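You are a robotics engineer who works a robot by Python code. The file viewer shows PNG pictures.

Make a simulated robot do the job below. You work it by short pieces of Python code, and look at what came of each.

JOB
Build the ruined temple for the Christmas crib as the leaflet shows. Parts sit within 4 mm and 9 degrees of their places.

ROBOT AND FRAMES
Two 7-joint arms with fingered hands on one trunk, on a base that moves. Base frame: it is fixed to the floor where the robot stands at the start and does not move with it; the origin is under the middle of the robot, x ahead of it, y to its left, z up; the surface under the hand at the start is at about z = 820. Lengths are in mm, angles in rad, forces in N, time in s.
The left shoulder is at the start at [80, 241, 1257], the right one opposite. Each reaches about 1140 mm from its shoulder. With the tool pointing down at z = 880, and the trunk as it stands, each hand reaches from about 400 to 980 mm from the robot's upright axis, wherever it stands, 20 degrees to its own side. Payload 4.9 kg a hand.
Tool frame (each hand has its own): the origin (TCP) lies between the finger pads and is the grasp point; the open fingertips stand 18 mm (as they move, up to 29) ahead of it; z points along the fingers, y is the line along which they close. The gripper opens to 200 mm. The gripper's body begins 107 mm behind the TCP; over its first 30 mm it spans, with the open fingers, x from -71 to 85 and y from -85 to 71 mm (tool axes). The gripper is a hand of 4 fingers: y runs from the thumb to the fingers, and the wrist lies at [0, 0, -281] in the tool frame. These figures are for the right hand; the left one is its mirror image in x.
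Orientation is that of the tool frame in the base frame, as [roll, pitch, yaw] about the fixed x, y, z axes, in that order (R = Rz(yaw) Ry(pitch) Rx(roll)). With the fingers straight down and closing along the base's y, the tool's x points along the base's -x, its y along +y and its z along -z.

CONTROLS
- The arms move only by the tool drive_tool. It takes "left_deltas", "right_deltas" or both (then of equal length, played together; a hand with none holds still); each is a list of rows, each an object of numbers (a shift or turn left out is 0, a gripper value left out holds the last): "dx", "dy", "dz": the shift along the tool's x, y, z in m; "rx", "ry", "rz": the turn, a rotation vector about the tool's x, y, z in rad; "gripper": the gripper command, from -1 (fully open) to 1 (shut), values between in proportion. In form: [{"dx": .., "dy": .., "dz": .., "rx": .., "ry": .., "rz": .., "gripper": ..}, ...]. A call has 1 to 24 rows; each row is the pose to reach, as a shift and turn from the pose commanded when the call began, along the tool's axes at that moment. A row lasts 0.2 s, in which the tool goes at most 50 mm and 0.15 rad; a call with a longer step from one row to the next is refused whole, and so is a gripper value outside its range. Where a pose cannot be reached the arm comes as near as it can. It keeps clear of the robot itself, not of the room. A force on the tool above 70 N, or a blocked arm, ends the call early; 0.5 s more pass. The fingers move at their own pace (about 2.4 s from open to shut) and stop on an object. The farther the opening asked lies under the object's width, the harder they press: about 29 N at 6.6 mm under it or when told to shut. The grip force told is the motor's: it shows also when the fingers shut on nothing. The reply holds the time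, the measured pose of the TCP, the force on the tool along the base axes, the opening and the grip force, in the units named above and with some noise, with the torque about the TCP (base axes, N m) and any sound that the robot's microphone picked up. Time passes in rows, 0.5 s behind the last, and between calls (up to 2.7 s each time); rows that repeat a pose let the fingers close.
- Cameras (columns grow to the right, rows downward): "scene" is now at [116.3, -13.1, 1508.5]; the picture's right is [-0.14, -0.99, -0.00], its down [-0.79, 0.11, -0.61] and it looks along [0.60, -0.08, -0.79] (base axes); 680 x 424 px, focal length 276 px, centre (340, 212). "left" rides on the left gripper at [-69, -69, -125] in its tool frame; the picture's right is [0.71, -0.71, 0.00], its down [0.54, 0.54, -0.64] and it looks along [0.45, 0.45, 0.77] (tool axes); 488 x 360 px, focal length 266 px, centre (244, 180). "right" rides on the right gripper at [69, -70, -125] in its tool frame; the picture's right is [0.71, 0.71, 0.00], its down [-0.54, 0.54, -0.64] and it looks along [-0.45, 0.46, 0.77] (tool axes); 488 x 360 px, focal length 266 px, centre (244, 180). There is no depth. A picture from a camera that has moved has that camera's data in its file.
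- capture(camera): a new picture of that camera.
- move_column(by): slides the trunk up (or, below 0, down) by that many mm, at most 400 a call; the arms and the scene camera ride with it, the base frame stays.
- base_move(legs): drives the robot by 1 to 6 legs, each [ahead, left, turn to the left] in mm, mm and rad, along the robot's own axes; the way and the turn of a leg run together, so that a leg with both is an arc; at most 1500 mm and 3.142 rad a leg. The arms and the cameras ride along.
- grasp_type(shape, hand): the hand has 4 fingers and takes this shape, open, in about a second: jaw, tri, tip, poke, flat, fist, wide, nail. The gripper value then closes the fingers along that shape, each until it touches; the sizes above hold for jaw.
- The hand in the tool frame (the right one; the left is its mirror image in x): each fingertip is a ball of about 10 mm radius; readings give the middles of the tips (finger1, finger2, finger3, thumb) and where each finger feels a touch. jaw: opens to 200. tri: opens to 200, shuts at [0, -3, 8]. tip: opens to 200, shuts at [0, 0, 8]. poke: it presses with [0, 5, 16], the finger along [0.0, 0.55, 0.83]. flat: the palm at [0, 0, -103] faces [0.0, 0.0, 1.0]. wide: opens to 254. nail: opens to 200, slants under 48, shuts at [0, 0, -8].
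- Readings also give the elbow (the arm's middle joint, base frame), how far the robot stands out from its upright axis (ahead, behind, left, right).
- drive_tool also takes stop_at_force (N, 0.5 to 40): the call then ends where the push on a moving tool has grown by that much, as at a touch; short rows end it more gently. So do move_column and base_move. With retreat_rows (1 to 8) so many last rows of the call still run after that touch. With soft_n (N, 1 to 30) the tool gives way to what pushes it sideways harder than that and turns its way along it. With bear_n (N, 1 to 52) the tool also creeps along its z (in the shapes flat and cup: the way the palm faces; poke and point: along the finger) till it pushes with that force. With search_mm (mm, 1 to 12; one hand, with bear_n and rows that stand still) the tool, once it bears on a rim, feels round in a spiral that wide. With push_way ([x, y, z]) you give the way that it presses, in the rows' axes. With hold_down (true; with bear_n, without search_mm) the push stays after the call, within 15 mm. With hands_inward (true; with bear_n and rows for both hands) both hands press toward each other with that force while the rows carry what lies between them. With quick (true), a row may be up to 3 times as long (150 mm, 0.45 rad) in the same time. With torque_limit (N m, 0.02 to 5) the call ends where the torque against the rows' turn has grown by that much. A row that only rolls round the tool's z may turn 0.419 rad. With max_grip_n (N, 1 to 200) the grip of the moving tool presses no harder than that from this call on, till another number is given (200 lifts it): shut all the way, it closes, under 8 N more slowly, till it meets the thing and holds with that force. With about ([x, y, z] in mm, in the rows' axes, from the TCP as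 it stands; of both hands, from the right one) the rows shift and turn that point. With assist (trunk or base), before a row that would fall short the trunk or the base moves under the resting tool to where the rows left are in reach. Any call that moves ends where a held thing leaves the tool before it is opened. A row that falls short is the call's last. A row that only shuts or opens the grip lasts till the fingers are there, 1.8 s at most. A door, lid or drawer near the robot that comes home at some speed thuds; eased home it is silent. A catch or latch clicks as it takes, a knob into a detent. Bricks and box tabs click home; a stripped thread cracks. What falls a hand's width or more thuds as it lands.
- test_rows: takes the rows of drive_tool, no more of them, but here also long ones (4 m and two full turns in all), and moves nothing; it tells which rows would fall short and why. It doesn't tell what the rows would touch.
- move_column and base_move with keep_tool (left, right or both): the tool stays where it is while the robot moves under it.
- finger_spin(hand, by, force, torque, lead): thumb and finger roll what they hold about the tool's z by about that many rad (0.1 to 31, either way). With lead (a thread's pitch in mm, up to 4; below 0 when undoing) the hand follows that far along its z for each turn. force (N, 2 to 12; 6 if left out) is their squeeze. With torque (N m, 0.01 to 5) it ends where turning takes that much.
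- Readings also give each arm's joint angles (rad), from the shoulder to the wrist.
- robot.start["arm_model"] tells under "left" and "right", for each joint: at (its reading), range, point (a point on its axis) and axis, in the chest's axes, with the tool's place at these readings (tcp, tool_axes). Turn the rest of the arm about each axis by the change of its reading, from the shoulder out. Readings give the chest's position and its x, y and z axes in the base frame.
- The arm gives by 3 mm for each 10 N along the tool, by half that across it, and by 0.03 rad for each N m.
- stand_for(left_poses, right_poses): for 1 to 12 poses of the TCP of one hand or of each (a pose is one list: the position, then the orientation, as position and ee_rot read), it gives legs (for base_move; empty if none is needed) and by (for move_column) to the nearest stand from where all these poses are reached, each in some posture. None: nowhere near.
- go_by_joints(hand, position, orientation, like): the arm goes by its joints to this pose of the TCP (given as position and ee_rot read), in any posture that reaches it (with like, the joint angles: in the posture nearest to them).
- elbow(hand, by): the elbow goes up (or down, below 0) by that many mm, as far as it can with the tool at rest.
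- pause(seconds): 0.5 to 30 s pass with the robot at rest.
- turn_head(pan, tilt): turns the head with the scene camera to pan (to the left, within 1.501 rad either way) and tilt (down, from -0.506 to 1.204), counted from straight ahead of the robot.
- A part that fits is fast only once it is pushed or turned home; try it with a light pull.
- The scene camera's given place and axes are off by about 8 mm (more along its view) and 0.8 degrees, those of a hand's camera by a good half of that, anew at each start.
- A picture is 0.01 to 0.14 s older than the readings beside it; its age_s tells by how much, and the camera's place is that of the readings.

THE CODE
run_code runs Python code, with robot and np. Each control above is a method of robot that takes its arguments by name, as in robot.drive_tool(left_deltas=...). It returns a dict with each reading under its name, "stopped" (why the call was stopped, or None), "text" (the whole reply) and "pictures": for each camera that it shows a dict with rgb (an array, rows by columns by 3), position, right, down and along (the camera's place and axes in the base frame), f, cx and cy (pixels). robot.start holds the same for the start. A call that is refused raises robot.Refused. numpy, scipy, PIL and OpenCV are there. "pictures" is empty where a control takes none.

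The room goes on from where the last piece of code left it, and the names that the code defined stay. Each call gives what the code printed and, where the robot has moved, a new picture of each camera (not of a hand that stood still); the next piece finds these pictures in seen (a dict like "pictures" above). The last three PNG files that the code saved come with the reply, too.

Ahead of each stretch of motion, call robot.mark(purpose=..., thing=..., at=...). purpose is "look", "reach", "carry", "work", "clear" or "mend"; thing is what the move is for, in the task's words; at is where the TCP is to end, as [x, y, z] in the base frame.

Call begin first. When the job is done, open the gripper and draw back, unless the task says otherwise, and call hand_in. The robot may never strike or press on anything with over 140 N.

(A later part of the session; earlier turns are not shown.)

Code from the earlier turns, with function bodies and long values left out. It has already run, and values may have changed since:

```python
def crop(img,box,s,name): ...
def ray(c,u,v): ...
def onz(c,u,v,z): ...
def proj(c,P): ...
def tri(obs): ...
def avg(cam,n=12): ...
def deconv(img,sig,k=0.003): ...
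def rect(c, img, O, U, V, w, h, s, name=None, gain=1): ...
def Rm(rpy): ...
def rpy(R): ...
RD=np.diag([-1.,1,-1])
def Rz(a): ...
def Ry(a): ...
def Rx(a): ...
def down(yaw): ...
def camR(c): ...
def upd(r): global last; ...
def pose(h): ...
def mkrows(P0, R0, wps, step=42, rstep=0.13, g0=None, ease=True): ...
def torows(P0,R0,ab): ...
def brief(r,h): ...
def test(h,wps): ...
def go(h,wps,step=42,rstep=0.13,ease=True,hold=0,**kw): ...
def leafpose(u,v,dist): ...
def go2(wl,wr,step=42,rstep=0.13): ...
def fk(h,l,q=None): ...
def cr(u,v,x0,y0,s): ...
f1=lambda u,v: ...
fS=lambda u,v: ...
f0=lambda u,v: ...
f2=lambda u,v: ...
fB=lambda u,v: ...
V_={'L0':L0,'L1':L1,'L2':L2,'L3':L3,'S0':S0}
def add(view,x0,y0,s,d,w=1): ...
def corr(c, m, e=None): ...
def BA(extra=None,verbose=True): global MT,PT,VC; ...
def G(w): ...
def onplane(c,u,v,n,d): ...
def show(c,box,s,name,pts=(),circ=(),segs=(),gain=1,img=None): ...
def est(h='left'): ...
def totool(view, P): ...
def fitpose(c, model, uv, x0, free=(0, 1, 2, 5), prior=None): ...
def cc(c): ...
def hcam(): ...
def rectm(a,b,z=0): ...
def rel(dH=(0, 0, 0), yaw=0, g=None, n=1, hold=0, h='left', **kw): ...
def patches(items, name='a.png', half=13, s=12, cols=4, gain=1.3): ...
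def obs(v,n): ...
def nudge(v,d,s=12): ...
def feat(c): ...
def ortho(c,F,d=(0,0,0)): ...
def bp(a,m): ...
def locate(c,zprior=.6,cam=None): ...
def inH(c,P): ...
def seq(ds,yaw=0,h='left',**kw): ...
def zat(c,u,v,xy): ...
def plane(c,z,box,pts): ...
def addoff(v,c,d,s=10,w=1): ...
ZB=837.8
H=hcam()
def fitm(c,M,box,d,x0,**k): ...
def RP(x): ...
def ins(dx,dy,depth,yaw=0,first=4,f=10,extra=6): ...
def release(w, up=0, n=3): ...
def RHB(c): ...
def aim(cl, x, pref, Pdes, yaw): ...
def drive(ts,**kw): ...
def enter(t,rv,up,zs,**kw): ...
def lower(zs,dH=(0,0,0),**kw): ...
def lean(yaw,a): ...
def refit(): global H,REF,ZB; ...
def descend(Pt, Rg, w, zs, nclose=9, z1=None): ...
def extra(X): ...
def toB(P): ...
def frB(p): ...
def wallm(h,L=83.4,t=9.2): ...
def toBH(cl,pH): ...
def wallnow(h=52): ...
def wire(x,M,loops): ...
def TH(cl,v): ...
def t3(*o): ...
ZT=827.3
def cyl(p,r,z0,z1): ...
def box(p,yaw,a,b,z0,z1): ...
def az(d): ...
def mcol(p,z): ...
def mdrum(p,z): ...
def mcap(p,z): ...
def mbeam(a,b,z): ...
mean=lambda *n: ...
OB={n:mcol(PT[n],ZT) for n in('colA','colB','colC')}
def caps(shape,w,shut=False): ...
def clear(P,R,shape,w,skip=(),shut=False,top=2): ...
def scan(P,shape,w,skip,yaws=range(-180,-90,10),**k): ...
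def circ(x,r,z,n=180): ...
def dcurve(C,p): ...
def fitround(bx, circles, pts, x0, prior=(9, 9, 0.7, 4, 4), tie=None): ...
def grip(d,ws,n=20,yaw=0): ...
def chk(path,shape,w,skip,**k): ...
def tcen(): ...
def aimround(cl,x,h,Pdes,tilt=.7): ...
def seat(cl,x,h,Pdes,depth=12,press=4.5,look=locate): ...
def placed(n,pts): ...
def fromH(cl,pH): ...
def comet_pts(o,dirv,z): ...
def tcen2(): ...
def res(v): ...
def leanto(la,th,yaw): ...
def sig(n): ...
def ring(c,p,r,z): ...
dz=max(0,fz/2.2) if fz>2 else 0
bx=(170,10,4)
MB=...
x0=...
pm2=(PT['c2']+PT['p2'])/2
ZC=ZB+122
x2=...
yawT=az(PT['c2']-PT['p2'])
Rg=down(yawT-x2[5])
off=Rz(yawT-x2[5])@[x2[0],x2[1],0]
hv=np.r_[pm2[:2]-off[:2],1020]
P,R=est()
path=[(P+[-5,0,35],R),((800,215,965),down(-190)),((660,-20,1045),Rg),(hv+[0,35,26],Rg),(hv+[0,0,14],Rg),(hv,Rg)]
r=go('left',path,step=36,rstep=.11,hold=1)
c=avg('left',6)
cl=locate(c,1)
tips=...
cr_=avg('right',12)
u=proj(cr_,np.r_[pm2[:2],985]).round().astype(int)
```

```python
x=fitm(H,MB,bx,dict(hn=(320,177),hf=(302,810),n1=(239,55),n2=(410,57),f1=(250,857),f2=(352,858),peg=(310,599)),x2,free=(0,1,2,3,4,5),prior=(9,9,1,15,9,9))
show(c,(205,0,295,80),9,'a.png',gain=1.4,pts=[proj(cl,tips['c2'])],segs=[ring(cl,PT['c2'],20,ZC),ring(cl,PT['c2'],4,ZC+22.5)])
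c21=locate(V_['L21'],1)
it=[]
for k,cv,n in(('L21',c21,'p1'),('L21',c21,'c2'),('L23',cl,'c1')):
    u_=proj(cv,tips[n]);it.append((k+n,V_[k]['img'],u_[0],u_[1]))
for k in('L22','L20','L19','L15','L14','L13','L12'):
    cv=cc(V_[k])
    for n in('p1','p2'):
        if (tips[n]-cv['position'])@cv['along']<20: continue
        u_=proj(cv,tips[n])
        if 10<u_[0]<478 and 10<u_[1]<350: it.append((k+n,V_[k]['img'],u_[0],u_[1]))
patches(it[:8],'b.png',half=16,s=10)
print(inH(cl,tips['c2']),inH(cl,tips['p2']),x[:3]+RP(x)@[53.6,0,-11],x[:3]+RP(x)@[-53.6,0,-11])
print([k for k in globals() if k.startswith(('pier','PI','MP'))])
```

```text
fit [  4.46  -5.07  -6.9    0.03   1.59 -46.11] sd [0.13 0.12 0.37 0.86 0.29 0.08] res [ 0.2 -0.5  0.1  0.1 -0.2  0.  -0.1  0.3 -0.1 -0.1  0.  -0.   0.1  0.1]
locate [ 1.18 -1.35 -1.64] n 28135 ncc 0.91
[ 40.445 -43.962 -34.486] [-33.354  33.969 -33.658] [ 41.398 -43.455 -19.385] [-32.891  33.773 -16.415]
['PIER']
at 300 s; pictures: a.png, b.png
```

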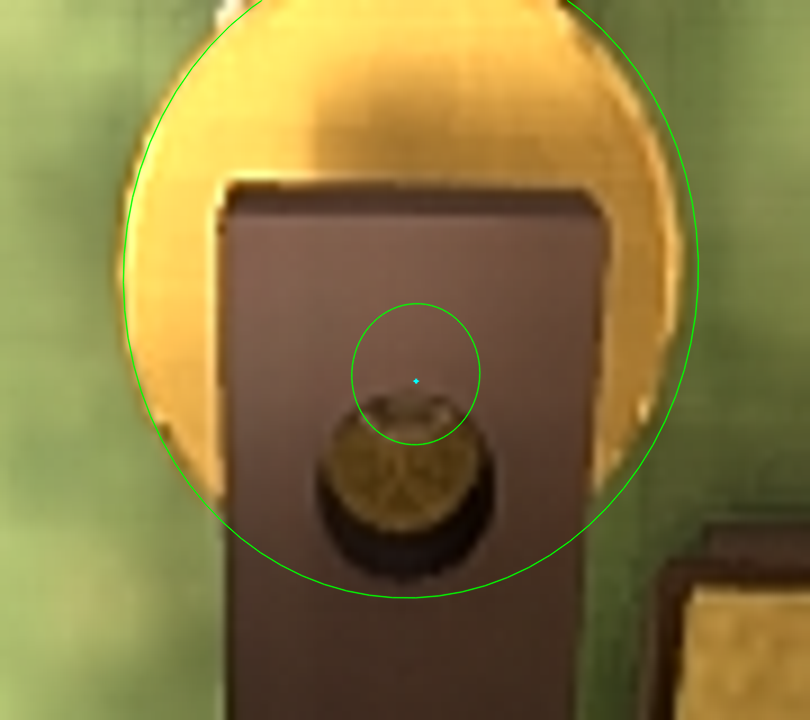

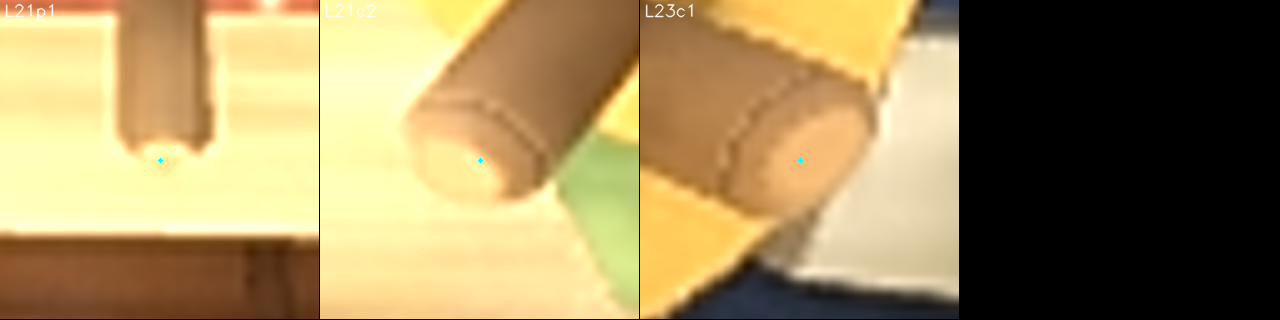

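```python
ca=fromH(cl,[41.3,-43.8,-34.5]);pa=tips['p2'].copy();print(ca,pa,np.linalg.norm((ca-pa)[:2]))
Pd=(ca+pa)/2;Pd[2]=ZC+24.5
t,rv,up=aim(cl,x,(0,0,-11),Pd,az(ca-pa))
robot.mark(purpose='work',thing='first side beam onto capital and pier pegs',at=[float(hv[0]),float(hv[1]),ZC+18])
r=drive([(t+up*9,rv*.7),(t+up*4,rv),(t+up*1.5,rv),(t-up*1,rv),(t-up*4,rv),(t-up*4,rv),(t-up*4,rv)])
c=avg('left',4);show(c,(170,10,330,240),4,'a.png',gain=1.4);print(est()[0])
cr_=avg('right',12);show(cr_,(u[0]-60,u[1]-35,u[0]+60,u[1]+45),9,'b.png',img=deconv(cr_['img'],.9),gain=1.4)
```

```text
[ 588.14  -258.477  988.816] [ 695.164 -245.556  989.829] 107.80064772846534
shift [ -0.6    0.34 -16.37] turn [-1.33 -1.04 -0.06]
t 301.6 stop None left [650.2, -251.2, 1001.0] [  -1.24   -1.15 -126.89] F [0.1, 0.8, 0.1] T [-0.01, 0.0, 0.03] w 41.0 g 5.7 {'left_mean force': [-0.45, -0.13, -0.4], 'left_touch': [[-18.4, -6.6, 5.8], [6.1, 20.6, 6.2], [19.4, 4.9, 5.6], [-5.5, -21.0, 6.8]], 'right_mean force': [-0.05, 0.31, -0.06]}
[ 649.153 -250.316 1001.442]
at 302 s; pictures: scene, left, a.png, b.png
```

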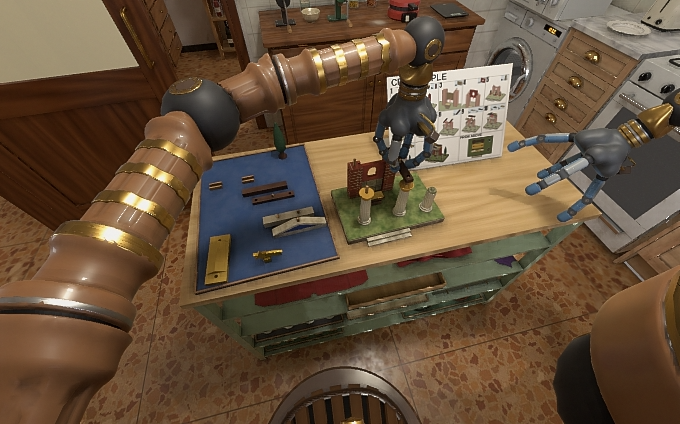

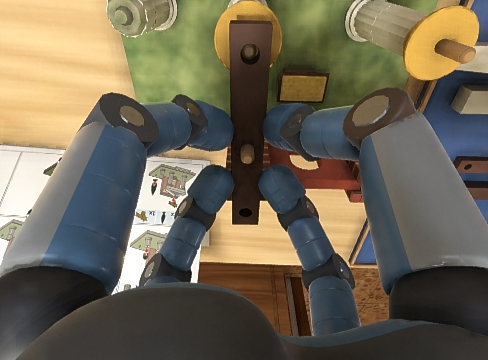

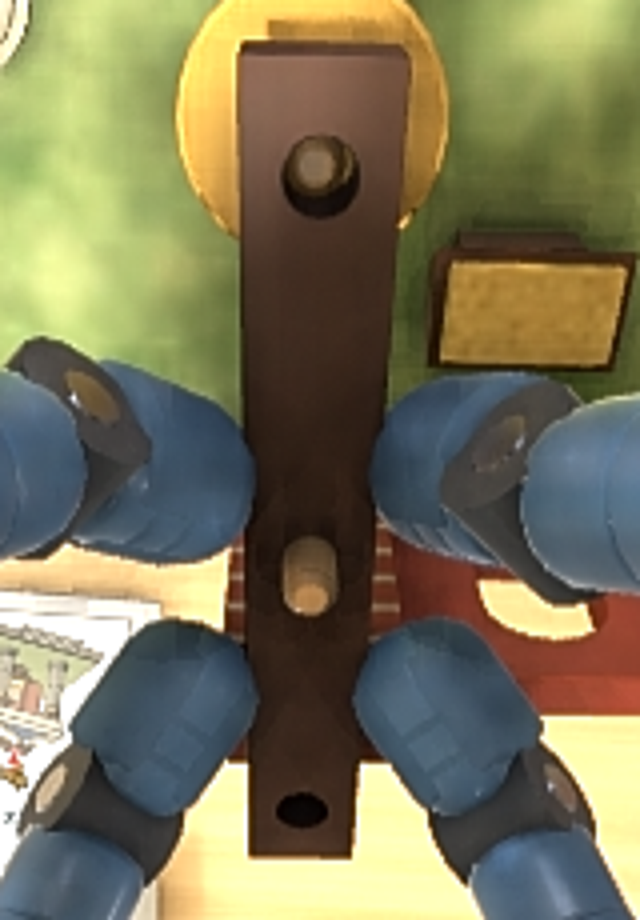

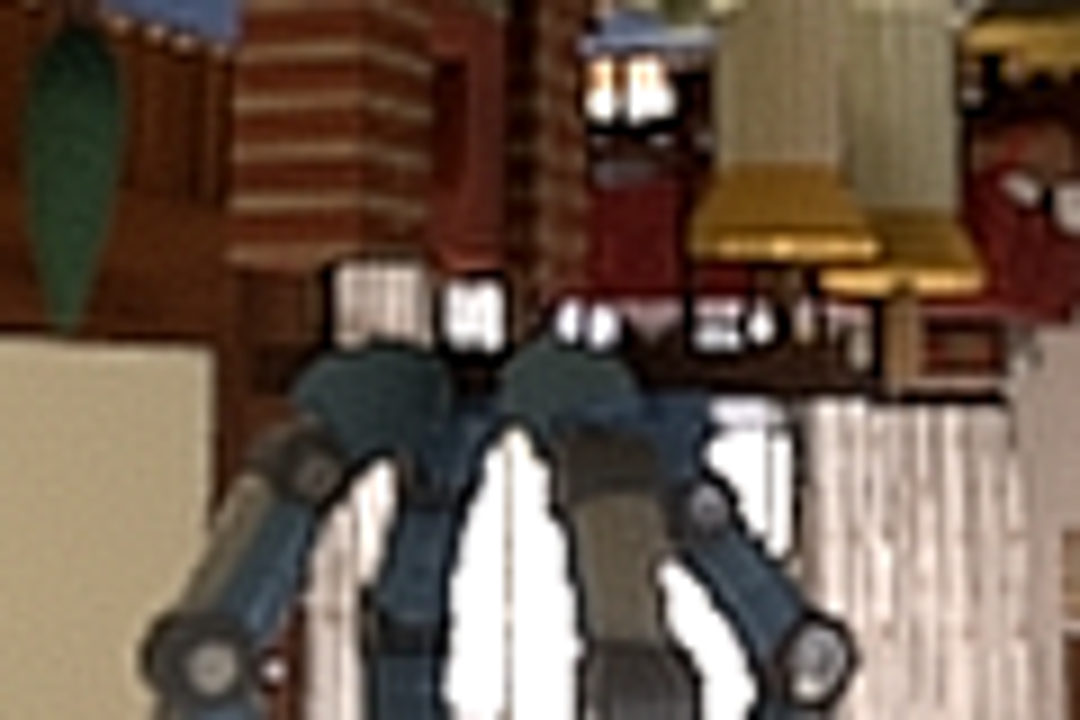

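```python
r=lower([-5,-11,-16,-19,-20.5,-20.5,-20.5]);print(est()[0])
c=avg('left',4);cl=locate(c,1);show(c,(170,10,330,240),4,'a.png',gain=1.4)
cr_=avg('right',12);show(cr_,(u[0]-60,u[1]-35,u[0]+60,u[1]+45),9,'b.png',img=deconv(cr_['img'],.9),gain=1.4)
```

```text
t 303.3 stop None left [649.0, -251.2, 983.3] [  -1.12   -1.15 -126.89] F [-1.7, 0.3, 3.9] T [0.03, -0.06, 0.0] w 41.0 g 5.4 {'left_mean force': [-0.65, 0.37, 4.63], 'left_touch': [[-19.1, -6.3, 4.5], [5.5, 19.5, 5.0], [19.0, 4.7, 6.3], [-6.3, -20.8, 7.0]], 'right_mean force': [0.09, -0.04, 0.47]}
[ 648.455 -250.891  983.409]
locate [ 0.46 -0.55 -0.34] n 19195 ncc 0.91
at 303 s; pictures: scene, left, a.png, b.png
```

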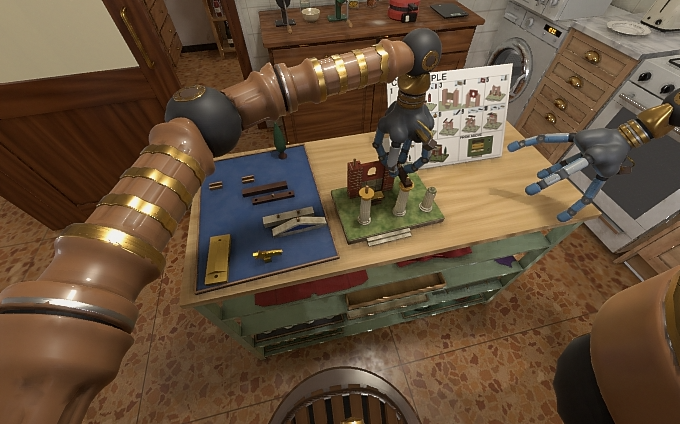

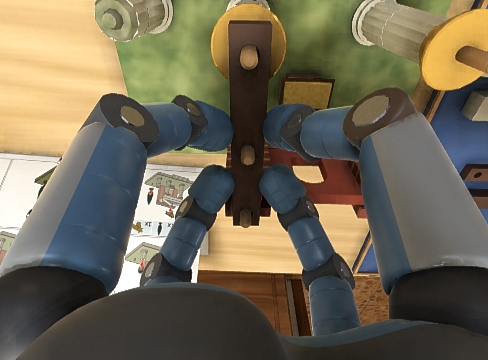

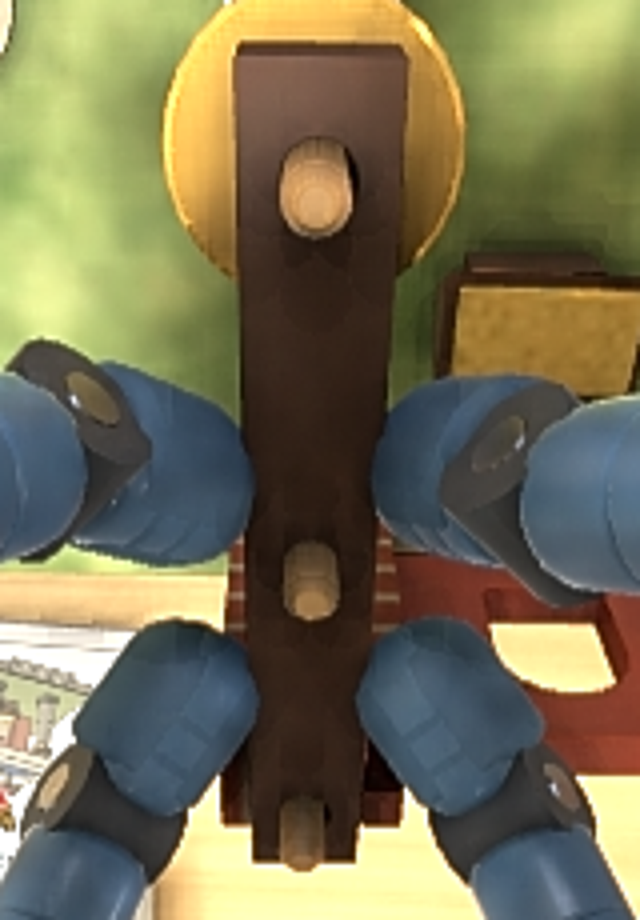

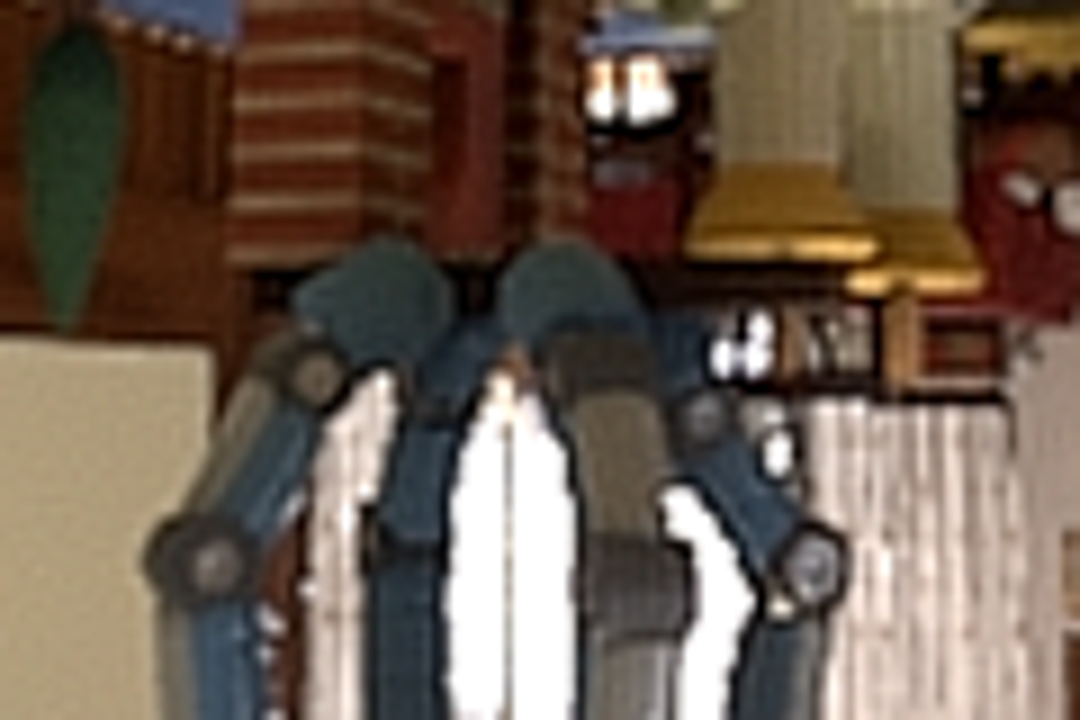

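```python
xb=fitm(H,MB,bx,dict(n1=(234,57),n2=(407,58),f1=(253,861),f2=(356,862),peg=(311,603)),x,free=(0,1,2,3,4,5),prior=(9,9,1,15,9,9))
BR={k:fromH(cl,xb[:3]+RP(xb)@MB[k]) for k in('hn','hf','peg')};print(BR)
placed('beamB',np.vstack([mbeam(PT['c2'],PT['p2'],ZC)]))
mA=(PT['bAh1']+PT['bAh2'])/2;aAm=az(PT['bAh1']-PT['bAh2']);Rg=down(aAm-315);nA=Rz(aAm-90)[:,0]
print(clear(np.r_[mA[:2],ZT+28],Rg,'jaw',24,('beamA',)),clear(np.r_[(mA-nA*17)[:2],ZT+19],Rg,'jaw',48,('beamA',)))
test('left',[((680,-20,1030),down(-170)),((mA[0],mA[1],900),Rg),((mA[0]-17,mA[1],ZT+19),Rg)])
robot.mark(purpose='clear',thing='first side beam',at=[648,-251,1030])
r=seq([(0,0,1.5,G(48)),(0,0,3,G(48)),(0,0,4,G(48))])
robot.mark(purpose='reach',thing='second side beam',at=[float(mA[0]),float(mA[1]),ZT+28])
P,R=est()
path=[(P+[0,0,25],R,G(48)),(P+[0,25,46],R,G(44)),((660,-50,1030),down(-165),G(30)),((708,95,930),Rg,G(24)),((mA[0],mA[1],890),Rg,G(24)),((mA[0],mA[1],ZT+52),Rg,G(24))]
assert chk(path,'jaw',48,('beamB*','beamA'))>3
r=go('left',path,step=44,hold=1)
c=avg('left',6);cl=cc(c);V_['L24']=c;print(est()[0],inH(cl,mA),r['left_fingertips'])
show(c,(170,10,330,240),4,'a.png',gain=1.5,pts=[proj(cl,PT[k]) for k in('bAh1','bAh2','bAp','rb1','rb4')])
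```

```text
fit [  4.39  -5.18  -6.01  -0.11   1.74 -45.63] sd [0.13 0.13 0.37 0.88 0.3  0.09] res [ 0.1 -0.1 -0.1  0.1  0.   0.  -0.  -0.   0.  -0.1]
{'hn': array([ 588.553, -258.455,  977.292]), 'hf': array([ 694.866, -244.702,  977.765]), 'peg': array([ 641.664, -251.609,  988.828])}
[(1.4, 'rear'), (40.6, 'arch')] [(3.2, 'rear'), (13.9, 'arch')]
every row is in reach
left fingertips at the last pose, as now bent (base frame): [[680.0, 133.0, 840.0], [684.0, 98.0, 839.0], [719.0, 103.0, 839.0], [716.0, 139.0, 838.0]]
t 304.4 stop None left [647.9, -251.3, 987.1] [  -1.24   -1.2  -126.89] F [-0.3, 0.4, 0.5] T [0.02, 0.0, -0.06] w 46.4 g 0.0 {}
least room (9.4, 'pierR', [648.0, -251.0, 993.0])
t 308.4 stop None left [716.4, 116.8, 880.6] [ -0.15   0.   141.21] F [0.0, -1.0, -0.1] T [-0.01, 0.03, 0.0] w 23.4 g 0.1 {}
[717.38  117.922 880.711] [  1.071   2.971 -42.283] [[-21.1, 0.6, 7.9], [0.4, 20.6, 7.9], [22.2, 0.2, 8.2], [0.3, -21.5, 8.5]]
at 308 s; pictures: scene, left, a.png
```

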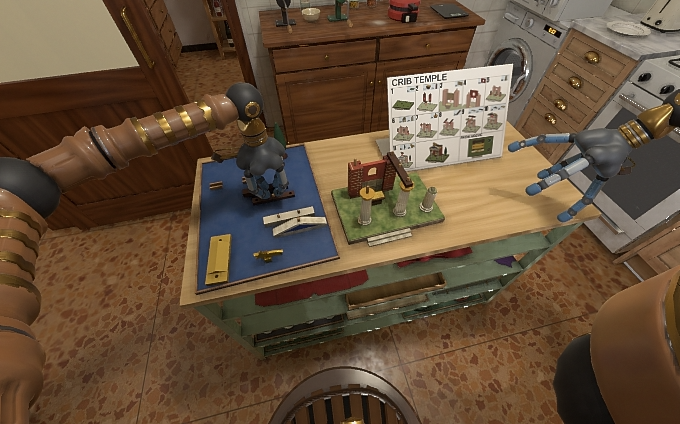

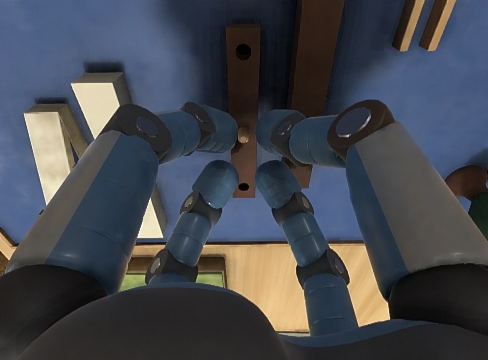

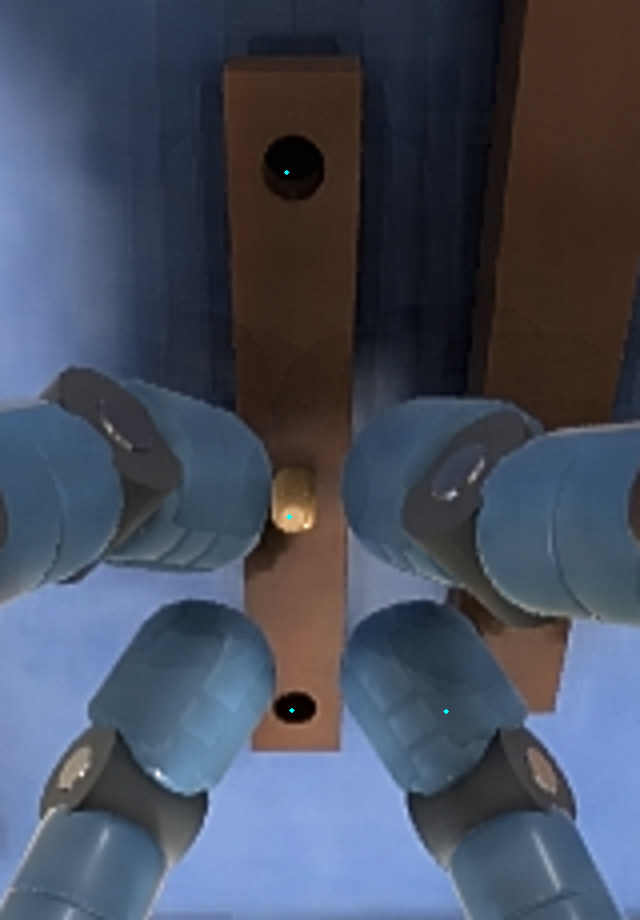

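```python
zt=inH(cl,mA)[2]
x=fitm(H,MB,bx,dict(hn=(294,167),hf=(294,707),n1=(224,70),n2=(362,69),f1=(252,750),f2=(339,750),peg=(293,518)),[1,3,zt,0,0,-45],free=(0,1,2,5),prior=(9,9,.7,1,1,9))
e=np.array([.707,.707,0]);d=np.array([x[0],x[1]+.3,x[2]+16.6])
r=seq([(d[0]*.7,d[1]*.7,-6),(d[0],d[1],-14),(d[0],d[1],d[2]+5),(d[0],d[1],d[2]+1.5),tuple(d),tuple(d),tuple(d)]);print(est()[0])
c=avg('left',3);show(c,(170,10,330,240),3,'b.png',gain=1.5)
fz=r['left_mean force'][2]
if .8<fz<7:
    robot.mark(purpose='work',thing='slide the second side beam clear of the rear beam',at=[float(mA[0]-16),float(mA[1]-2),ZT+28])
    k=(fz-2)/2.2 if fz>2.5 else 0
    r=seq([tuple(e*s+[0,0,k]) for s in(2,6,11,15,17)]);print(est()[0])
    c=avg('left',4);show(c,(170,10,330,240),4,'a.png',gain=1.5)
```

```text
fit [  1.18   1.71 -42.14   0.     0.   -45.05] sd [0.12 0.12 0.3  0.1 ] res [-0.2 -0.5  0.2  0.2  0.1  0.1 -0.1  0.3 -0.3  0.1 -0.   0.1  0.2 -0.3]
t 310.1 stop None left [714.8, 116.5, 857.2] [  0.21   0.23 141.33] F [-2.9, -2.4, 11.0] T [-0.19, 0.12, -0.03] w 23.5 g 0.0 {'left_mean force': [-2.15, -1.43, 9.82], 'left_touch': [None, [5.1, 17.8, 18.2], None, None], 'right_mean force': [0.18, 0.19, -0.26]}
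[715.08  116.776 857.613]
at 310 s; pictures: scene, left, b.png
```

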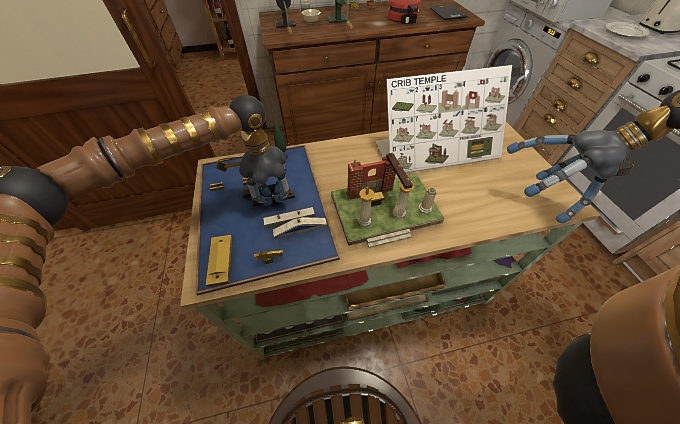

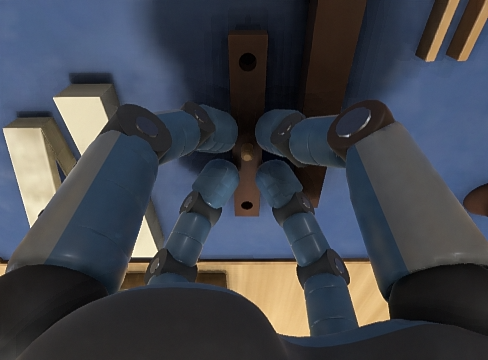

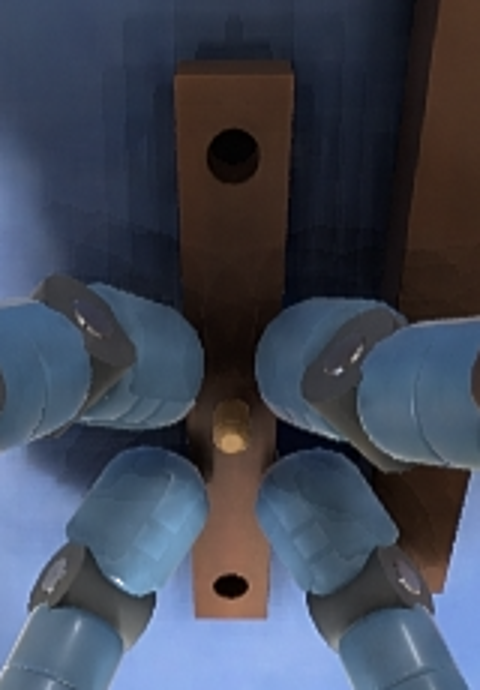

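```python
robot.mark(purpose='work',thing='slide the second side beam clear of the rear beam',at=[float(mA[0]-17),float(mA[1]-2),ZT+30])
r=seq([tuple(e*s+[0,0,k]) for s,k in((0,2.6),(3,2.8),(8,2.8),(13,2.8),(17,2.8))]);print(est()[0])
c=avg('left',4);show(c,(170,10,330,240),4,'a.png',gain=1.5)
```

```text
t 311.6 stop None left [698.9, 116.0, 856.1] [ -0.09   0.   141.21] F [-0.9, 0.1, 0.2] T [0.0, 0.0, 0.0] w 24.0 g 0.0 {'left_touch': [None, [6.8, 21.4, 19.1], None, None]}
[698.541 116.024 856.945]
at 312 s; pictures: scene, left, a.png
```

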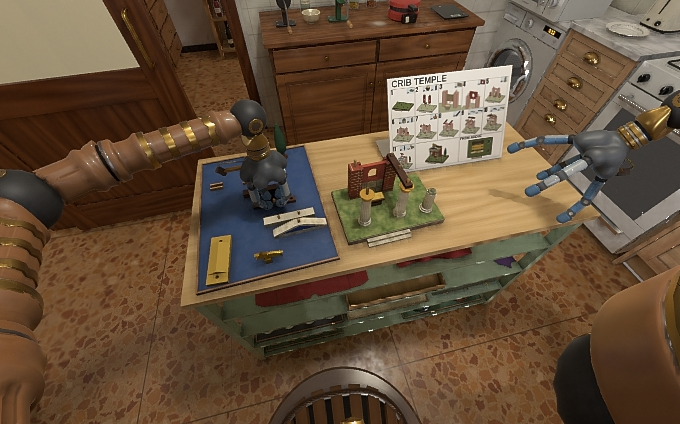

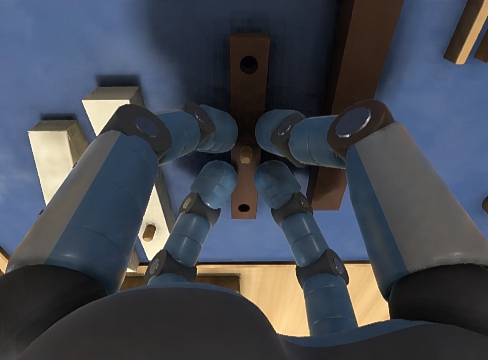

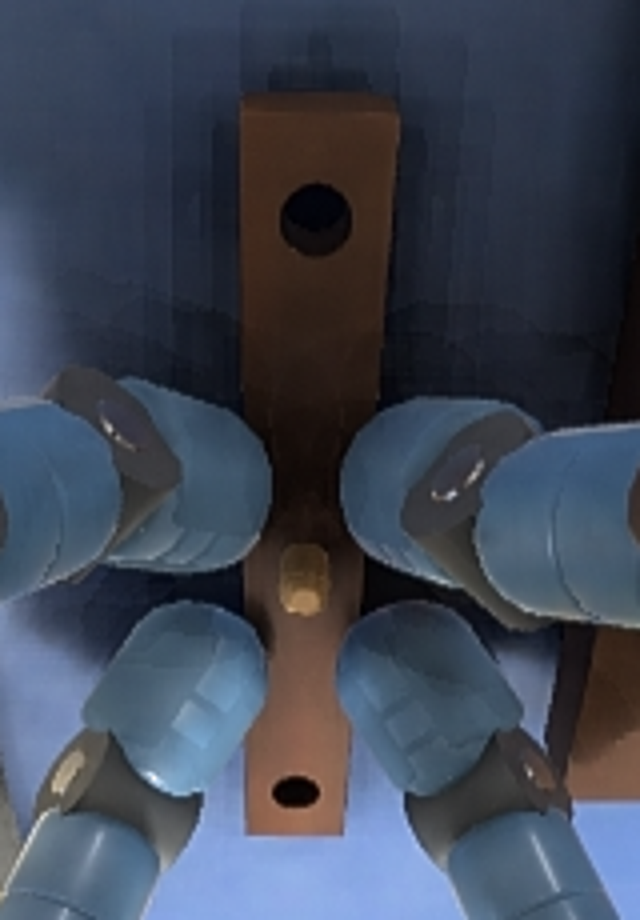

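```python
x=fitm(H,MB,bx,dict(hn=(316,219),hf=(296,791),n1=(241,111),n2=(400,114),f1=(246,835),f2=(343,835),peg=(303,600)),[1,-1,-18.5,0,0,-45],free=(0,1,2,5),prior=(9,9,1,1,1,9))
robot.mark(purpose='reach',thing='second side beam',at=[699.,116.,ZT+18])
d=np.array([x[0]-1,x[1]+1.3,x[2]+8.2]);yw=x[5]+45
r=seq([(0,0,1,G(48)),(d[0]*.5,d[1]*.5,1,G(48)),(d[0],d[1],0,G(48)),(d[0],d[1],d[2]*.5,G(48)),(d[0],d[1],d[2]*.88,G(48)),(*d,G(48)),(*d,G(48))],yaw=yw);print(est()[0])
fz=r['left_mean force'][2];assert fz<9
dz=-3.2+max(0,fz-1)/2.2-(1 if fz<.8 else 0)
r=seq([(0,0,0,1),(0,0,dz*.6,1),(0,0,dz,1),(0,0,dz,1),(0,0,dz,1)],max_grip_n=5);print(r['left_fingertips'],est()[0])
c=avg('left',4);show(c,(170,10,330,240),4,'a.png',gain=1.5)
```

```text
fit [ -0.33   0.81 -17.66   0.     0.   -46.58] sd [0.11 0.11 0.26 0.09] res [ 0.1 -0.4 -0.   0.1  0.2 -0.1 -0.5  0.3  0.1 -0.3 -0.2  0.1  0.3  0.2]
t 313.1 stop None left [699.1, 111.4, 847.0] [ -0.03   0.11 139.72] F [0.3, -0.2, 1.6] T [-0.04, 0.06, 0.02] w 47.3 g 0.2 {'left_touch': [None, [2.4, 31.6, 20.0], None, None]}
[699.335 112.123 847.149]
Traceback (most recent call last):
  File "code166", line 5, in <module>
    fz=r['left_mean force'][2];assert fz<9
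       ~^^^^^^^^^^^^^^^^^^^
KeyError: 'left_mean force'
at 313 s; pictures: scene, left
```

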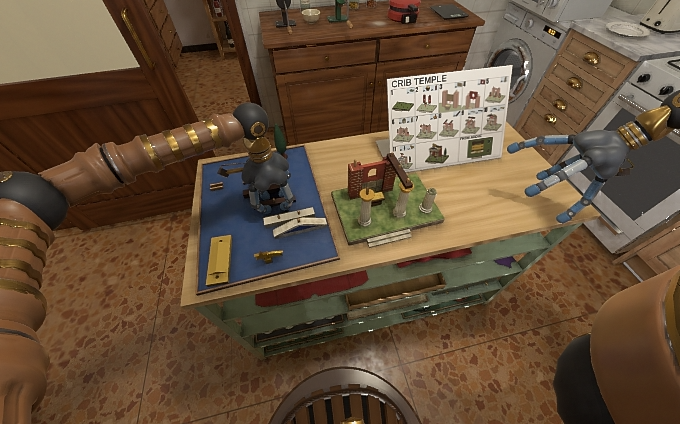

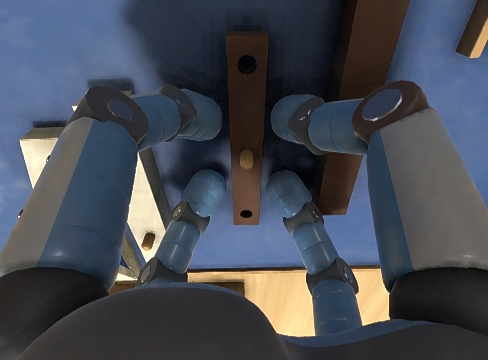

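```python
dz=-3.2
r=seq([(0,0,-.3,1),(0,0,dz*.6,1),(0,0,dz,1),(0,0,dz,1),(0,0,dz,1)],max_grip_n=5);print(r['left_fingertips'],est()[0])
c=avg('left',4);show(c,(170,10,330,240),4,'a.png',gain=1.5)
```

```text
t 314.7 stop None left [698.5, 113.9, 845.6] [ -0.32  -0.11 139.78] F [-0.4, 2.3, 8.0] T [0.13, -0.09, 0.01] w 31.8 g 5.3 {'left_mean force': [0.07, 1.99, 7.35], 'left_touch': [[-19.0, -2.8, 9.9], [3.8, 15.7, 8.5], [19.4, 3.3, 7.9], [-1.4, -22.5, 13.1]], 'right_mean force': [-0.22, -0.1, 0.14]}
[[-22.9, 0.4, 7.1], [-0.6, 22.8, 6.5], [24.5, -0.4, 7.2], [0.4, -22.9, 7.7]] [698.795 114.778 846.239]
at 315 s; pictures: scene, left, a.png
```

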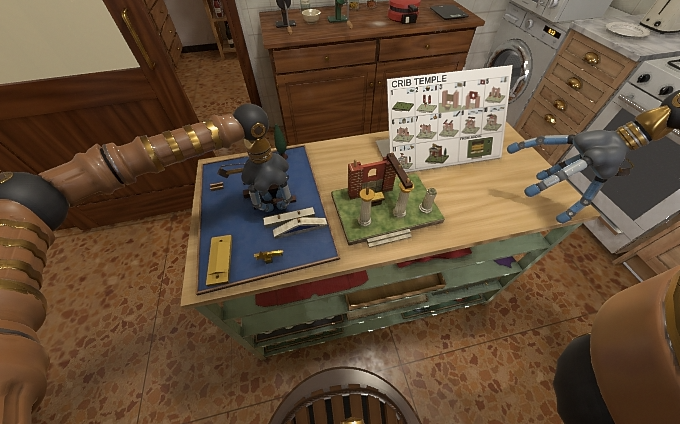

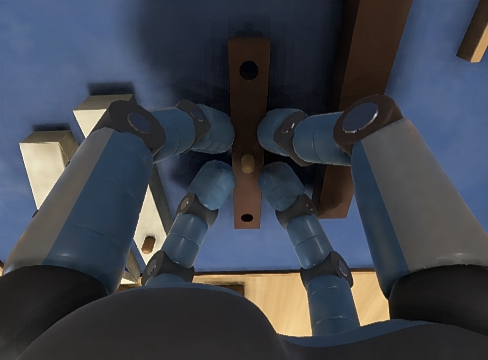

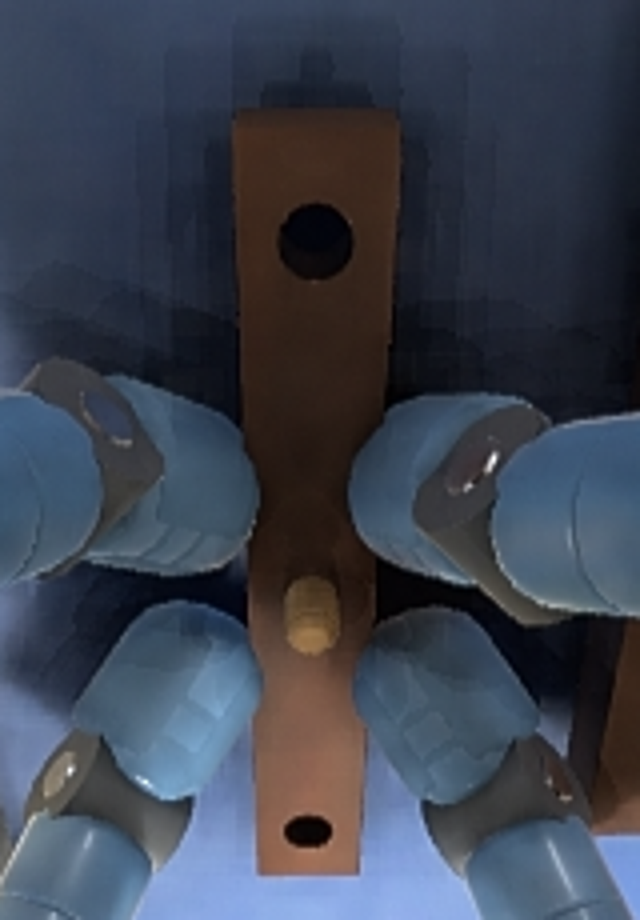

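```python
x=fitm(H,MB,bx,dict(hn=(316,241),hf=(308,831),n1=(233,122),n2=(402,123),f1=(257,874),f2=(360,874),peg=(312,636)),[0,0,-7,0,0,-45],free=(0,1,2,3,4,5),prior=(9,9,5,15,9,9))
c=avg('left',12);show(c,(205,100,295,215),8,'a.png',gain=2.2)
```

```text
fit [ -0.42  -0.68  -6.68  -0.21   0.12 -45.18] sd [0.17 0.16 0.45 0.85 0.3  0.08] res [ 0.  -1.4  0.2 -0.1  0.1  0.5 -0.2  0.4  0.3 -0.1 -0.5  0.1  0.   0.6]
at 315 s; pictures: a.png
```

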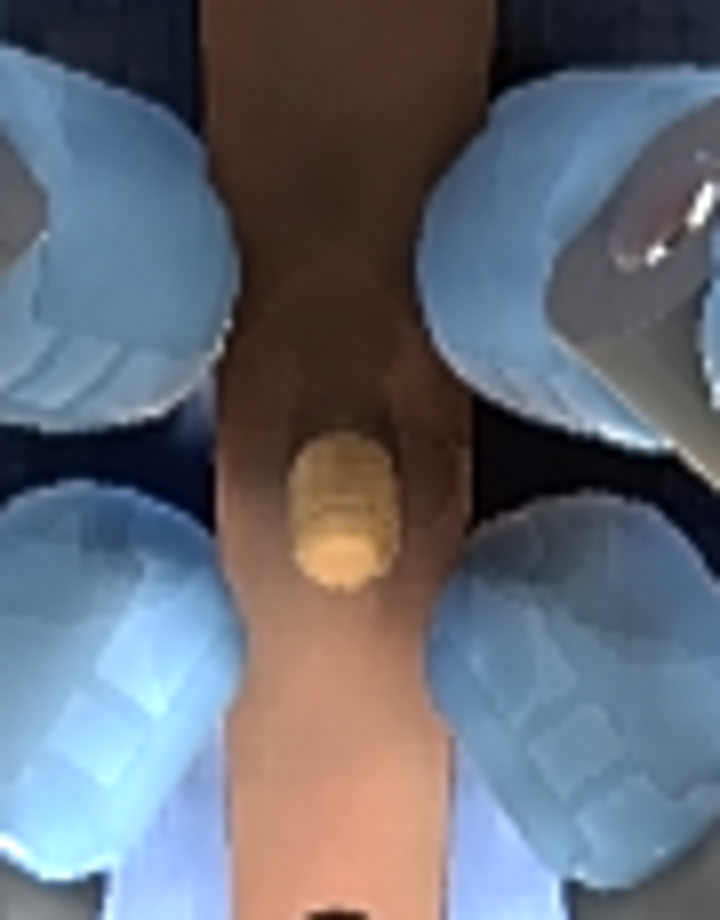

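```python
pm1=(PT['c1']+PT['p1'])/2
robot.mark(purpose='carry',thing='second side beam',at=[float(pm1[0]),float(pm1[1]),ZC+18])
r=seq([(0,0,3.5,1),(0,0,9,1),(0,0,17,1),(0,0,26,1)]);print(r['left_fingertips'],est()[0])
c=avg('left',6);show(c,(170,10,330,240),4,'a.png',gain=1.6)
```

```text
t 316.4 stop None left [697.9, 112.3, 869.5] [ -0.21  -0.11 139.72] F [-0.4, -0.4, -1.1] T [0.0, 0.02, 0.0] w 30.5 g 4.8 {'left_touch': [[-16.8, -6.0, 6.5], [3.8, 17.6, 7.0], [19.3, 4.3, 7.2], [-3.5, -19.8, 6.8]]}
[[-22.9, 0.4, 7.1], [-0.6, 22.8, 6.5], [23.4, 0.3, 6.9], [0.4, -22.9, 7.7]] [698.365 113.478 869.208]
at 316 s; pictures: scene, left, a.png
```

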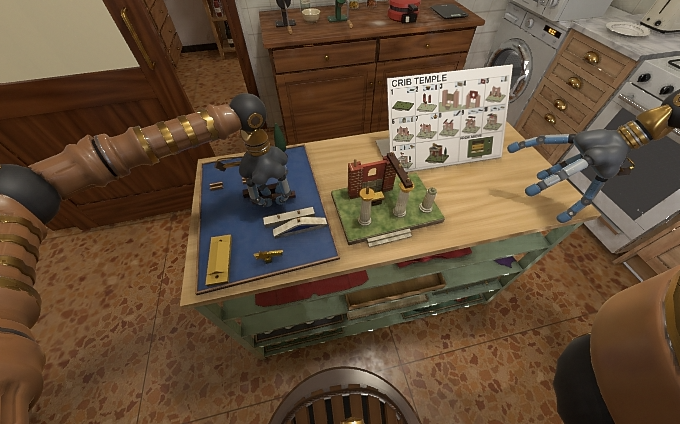

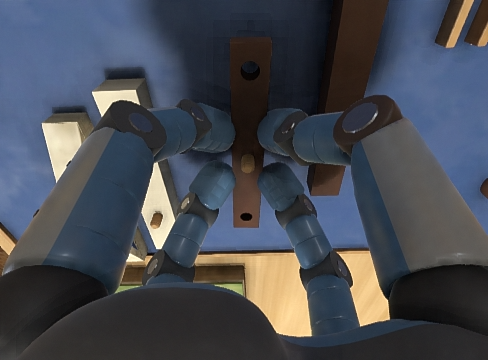

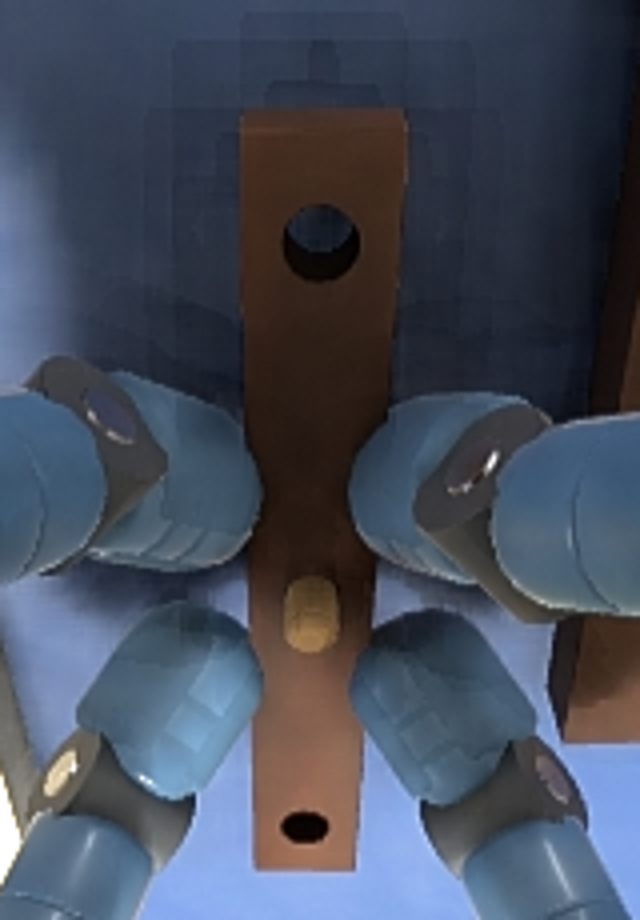

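```python
x2=fitm(H,MB,bx,dict(hn=(322,243),hf=(305,827),n1=(241,127),n2=(408,124),f1=(254,870),f2=(356,870),peg=(311,635)),x,free=(0,1,2,3,4,5),prior=(9,9,2,15,9,9))
yawT=az(PT['c1']-PT['p1']);Rg=down(yawT-x2[5])
off=Rz(yawT-x2[5])@[x2[0],x2[1],0];hv=np.r_[pm1[:2]-off[:2],1020]
P,R=est()
path=[(P+[-3,0,35],R),((670,45,990),down(-175)),((635,-50,1040),down(-140)),(hv+[0,28,22],Rg),(hv+[0,0,12],Rg),(hv,Rg)]
assert chk(path,'jaw',34,('beamA','rear'))>5
ab=mkrows(P,R,path,step=10);m=[]
for a in ab:
    pts=box([0,0],x2[5],132,20,-19,-7)@(a[1]@RD).T+a[0]
    m.append(min(np.min(np.linalg.norm(OB[k][::3,None]-pts[None,::5],axis=2)) for k in('pierL','capA*','cyp')))
print('beam room',np.round(m[:-3]).min())
r=go('left',path,step=36,rstep=.11,hold=1);print(r['left_fingertips'])
c=avg('left',6);cl=locate(c,1);V_['L25']=c;print(est()[0])
show(c,(170,10,330,240),4,'a.png',gain=1.4,pts=[proj(cl,tips[k]) for k in('c1','p1')],segs=[ring(cl,PT['c1'],19.7,ZC)])
show(c,(205,0,295,100),8,'c.png',gain=1.4,pts=[proj(cl,tips['c1'])],segs=[ring(cl,PT['c1'],19.7,ZC),ring(cl,PT['c1'],4,ZC+22.5)])
cr_=avg('right',12);show(cr_,(u[0]-60,u[1]-35,u[0]+60,u[1]+45),9,'b.png',img=deconv(cr_['img'],.9),gain=1.4)
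```

```text
fit [ -0.76  -0.42  -7.63   0.07  -0.25 -45.83] sd [0.17 0.16 0.45 0.86 0.3  0.08] res [-0.2 -1.3  0.2 -0.  -0.1 -0.2 -0.1  1.1  0.2 -0.1 -0.5  0.1  0.4  0.6]
least room (28.7, 'capA*', [629.0, -143.0, 1020.0])
beam room 28.0
t 320.7 stop None left [627.3, -141.1, 1016.7] [   0.03    0.   -127.57] F [0.2, 0.8, 0.4] T [0.04, -0.01, -0.02] w 30.7 g 5.0 {'left_touch': [[-17.5, -4.9, 6.5], [5.3, 17.1, 6.8], [18.9, 4.6, 6.5], [-4.4, -19.8, 7.4]]}
[[-22.6, -1.1, 7.2], [-0.6, 22.8, 6.5], [23.4, 0.3, 6.9], [0.4, -22.9, 7.7]]
locate [ 1.43  0.68 -0.98] n 15939 ncc 0.83
[ 626.711 -141.367 1017.47 ]
at 321 s; pictures: scene, left, a.png, c.png, b.png
```

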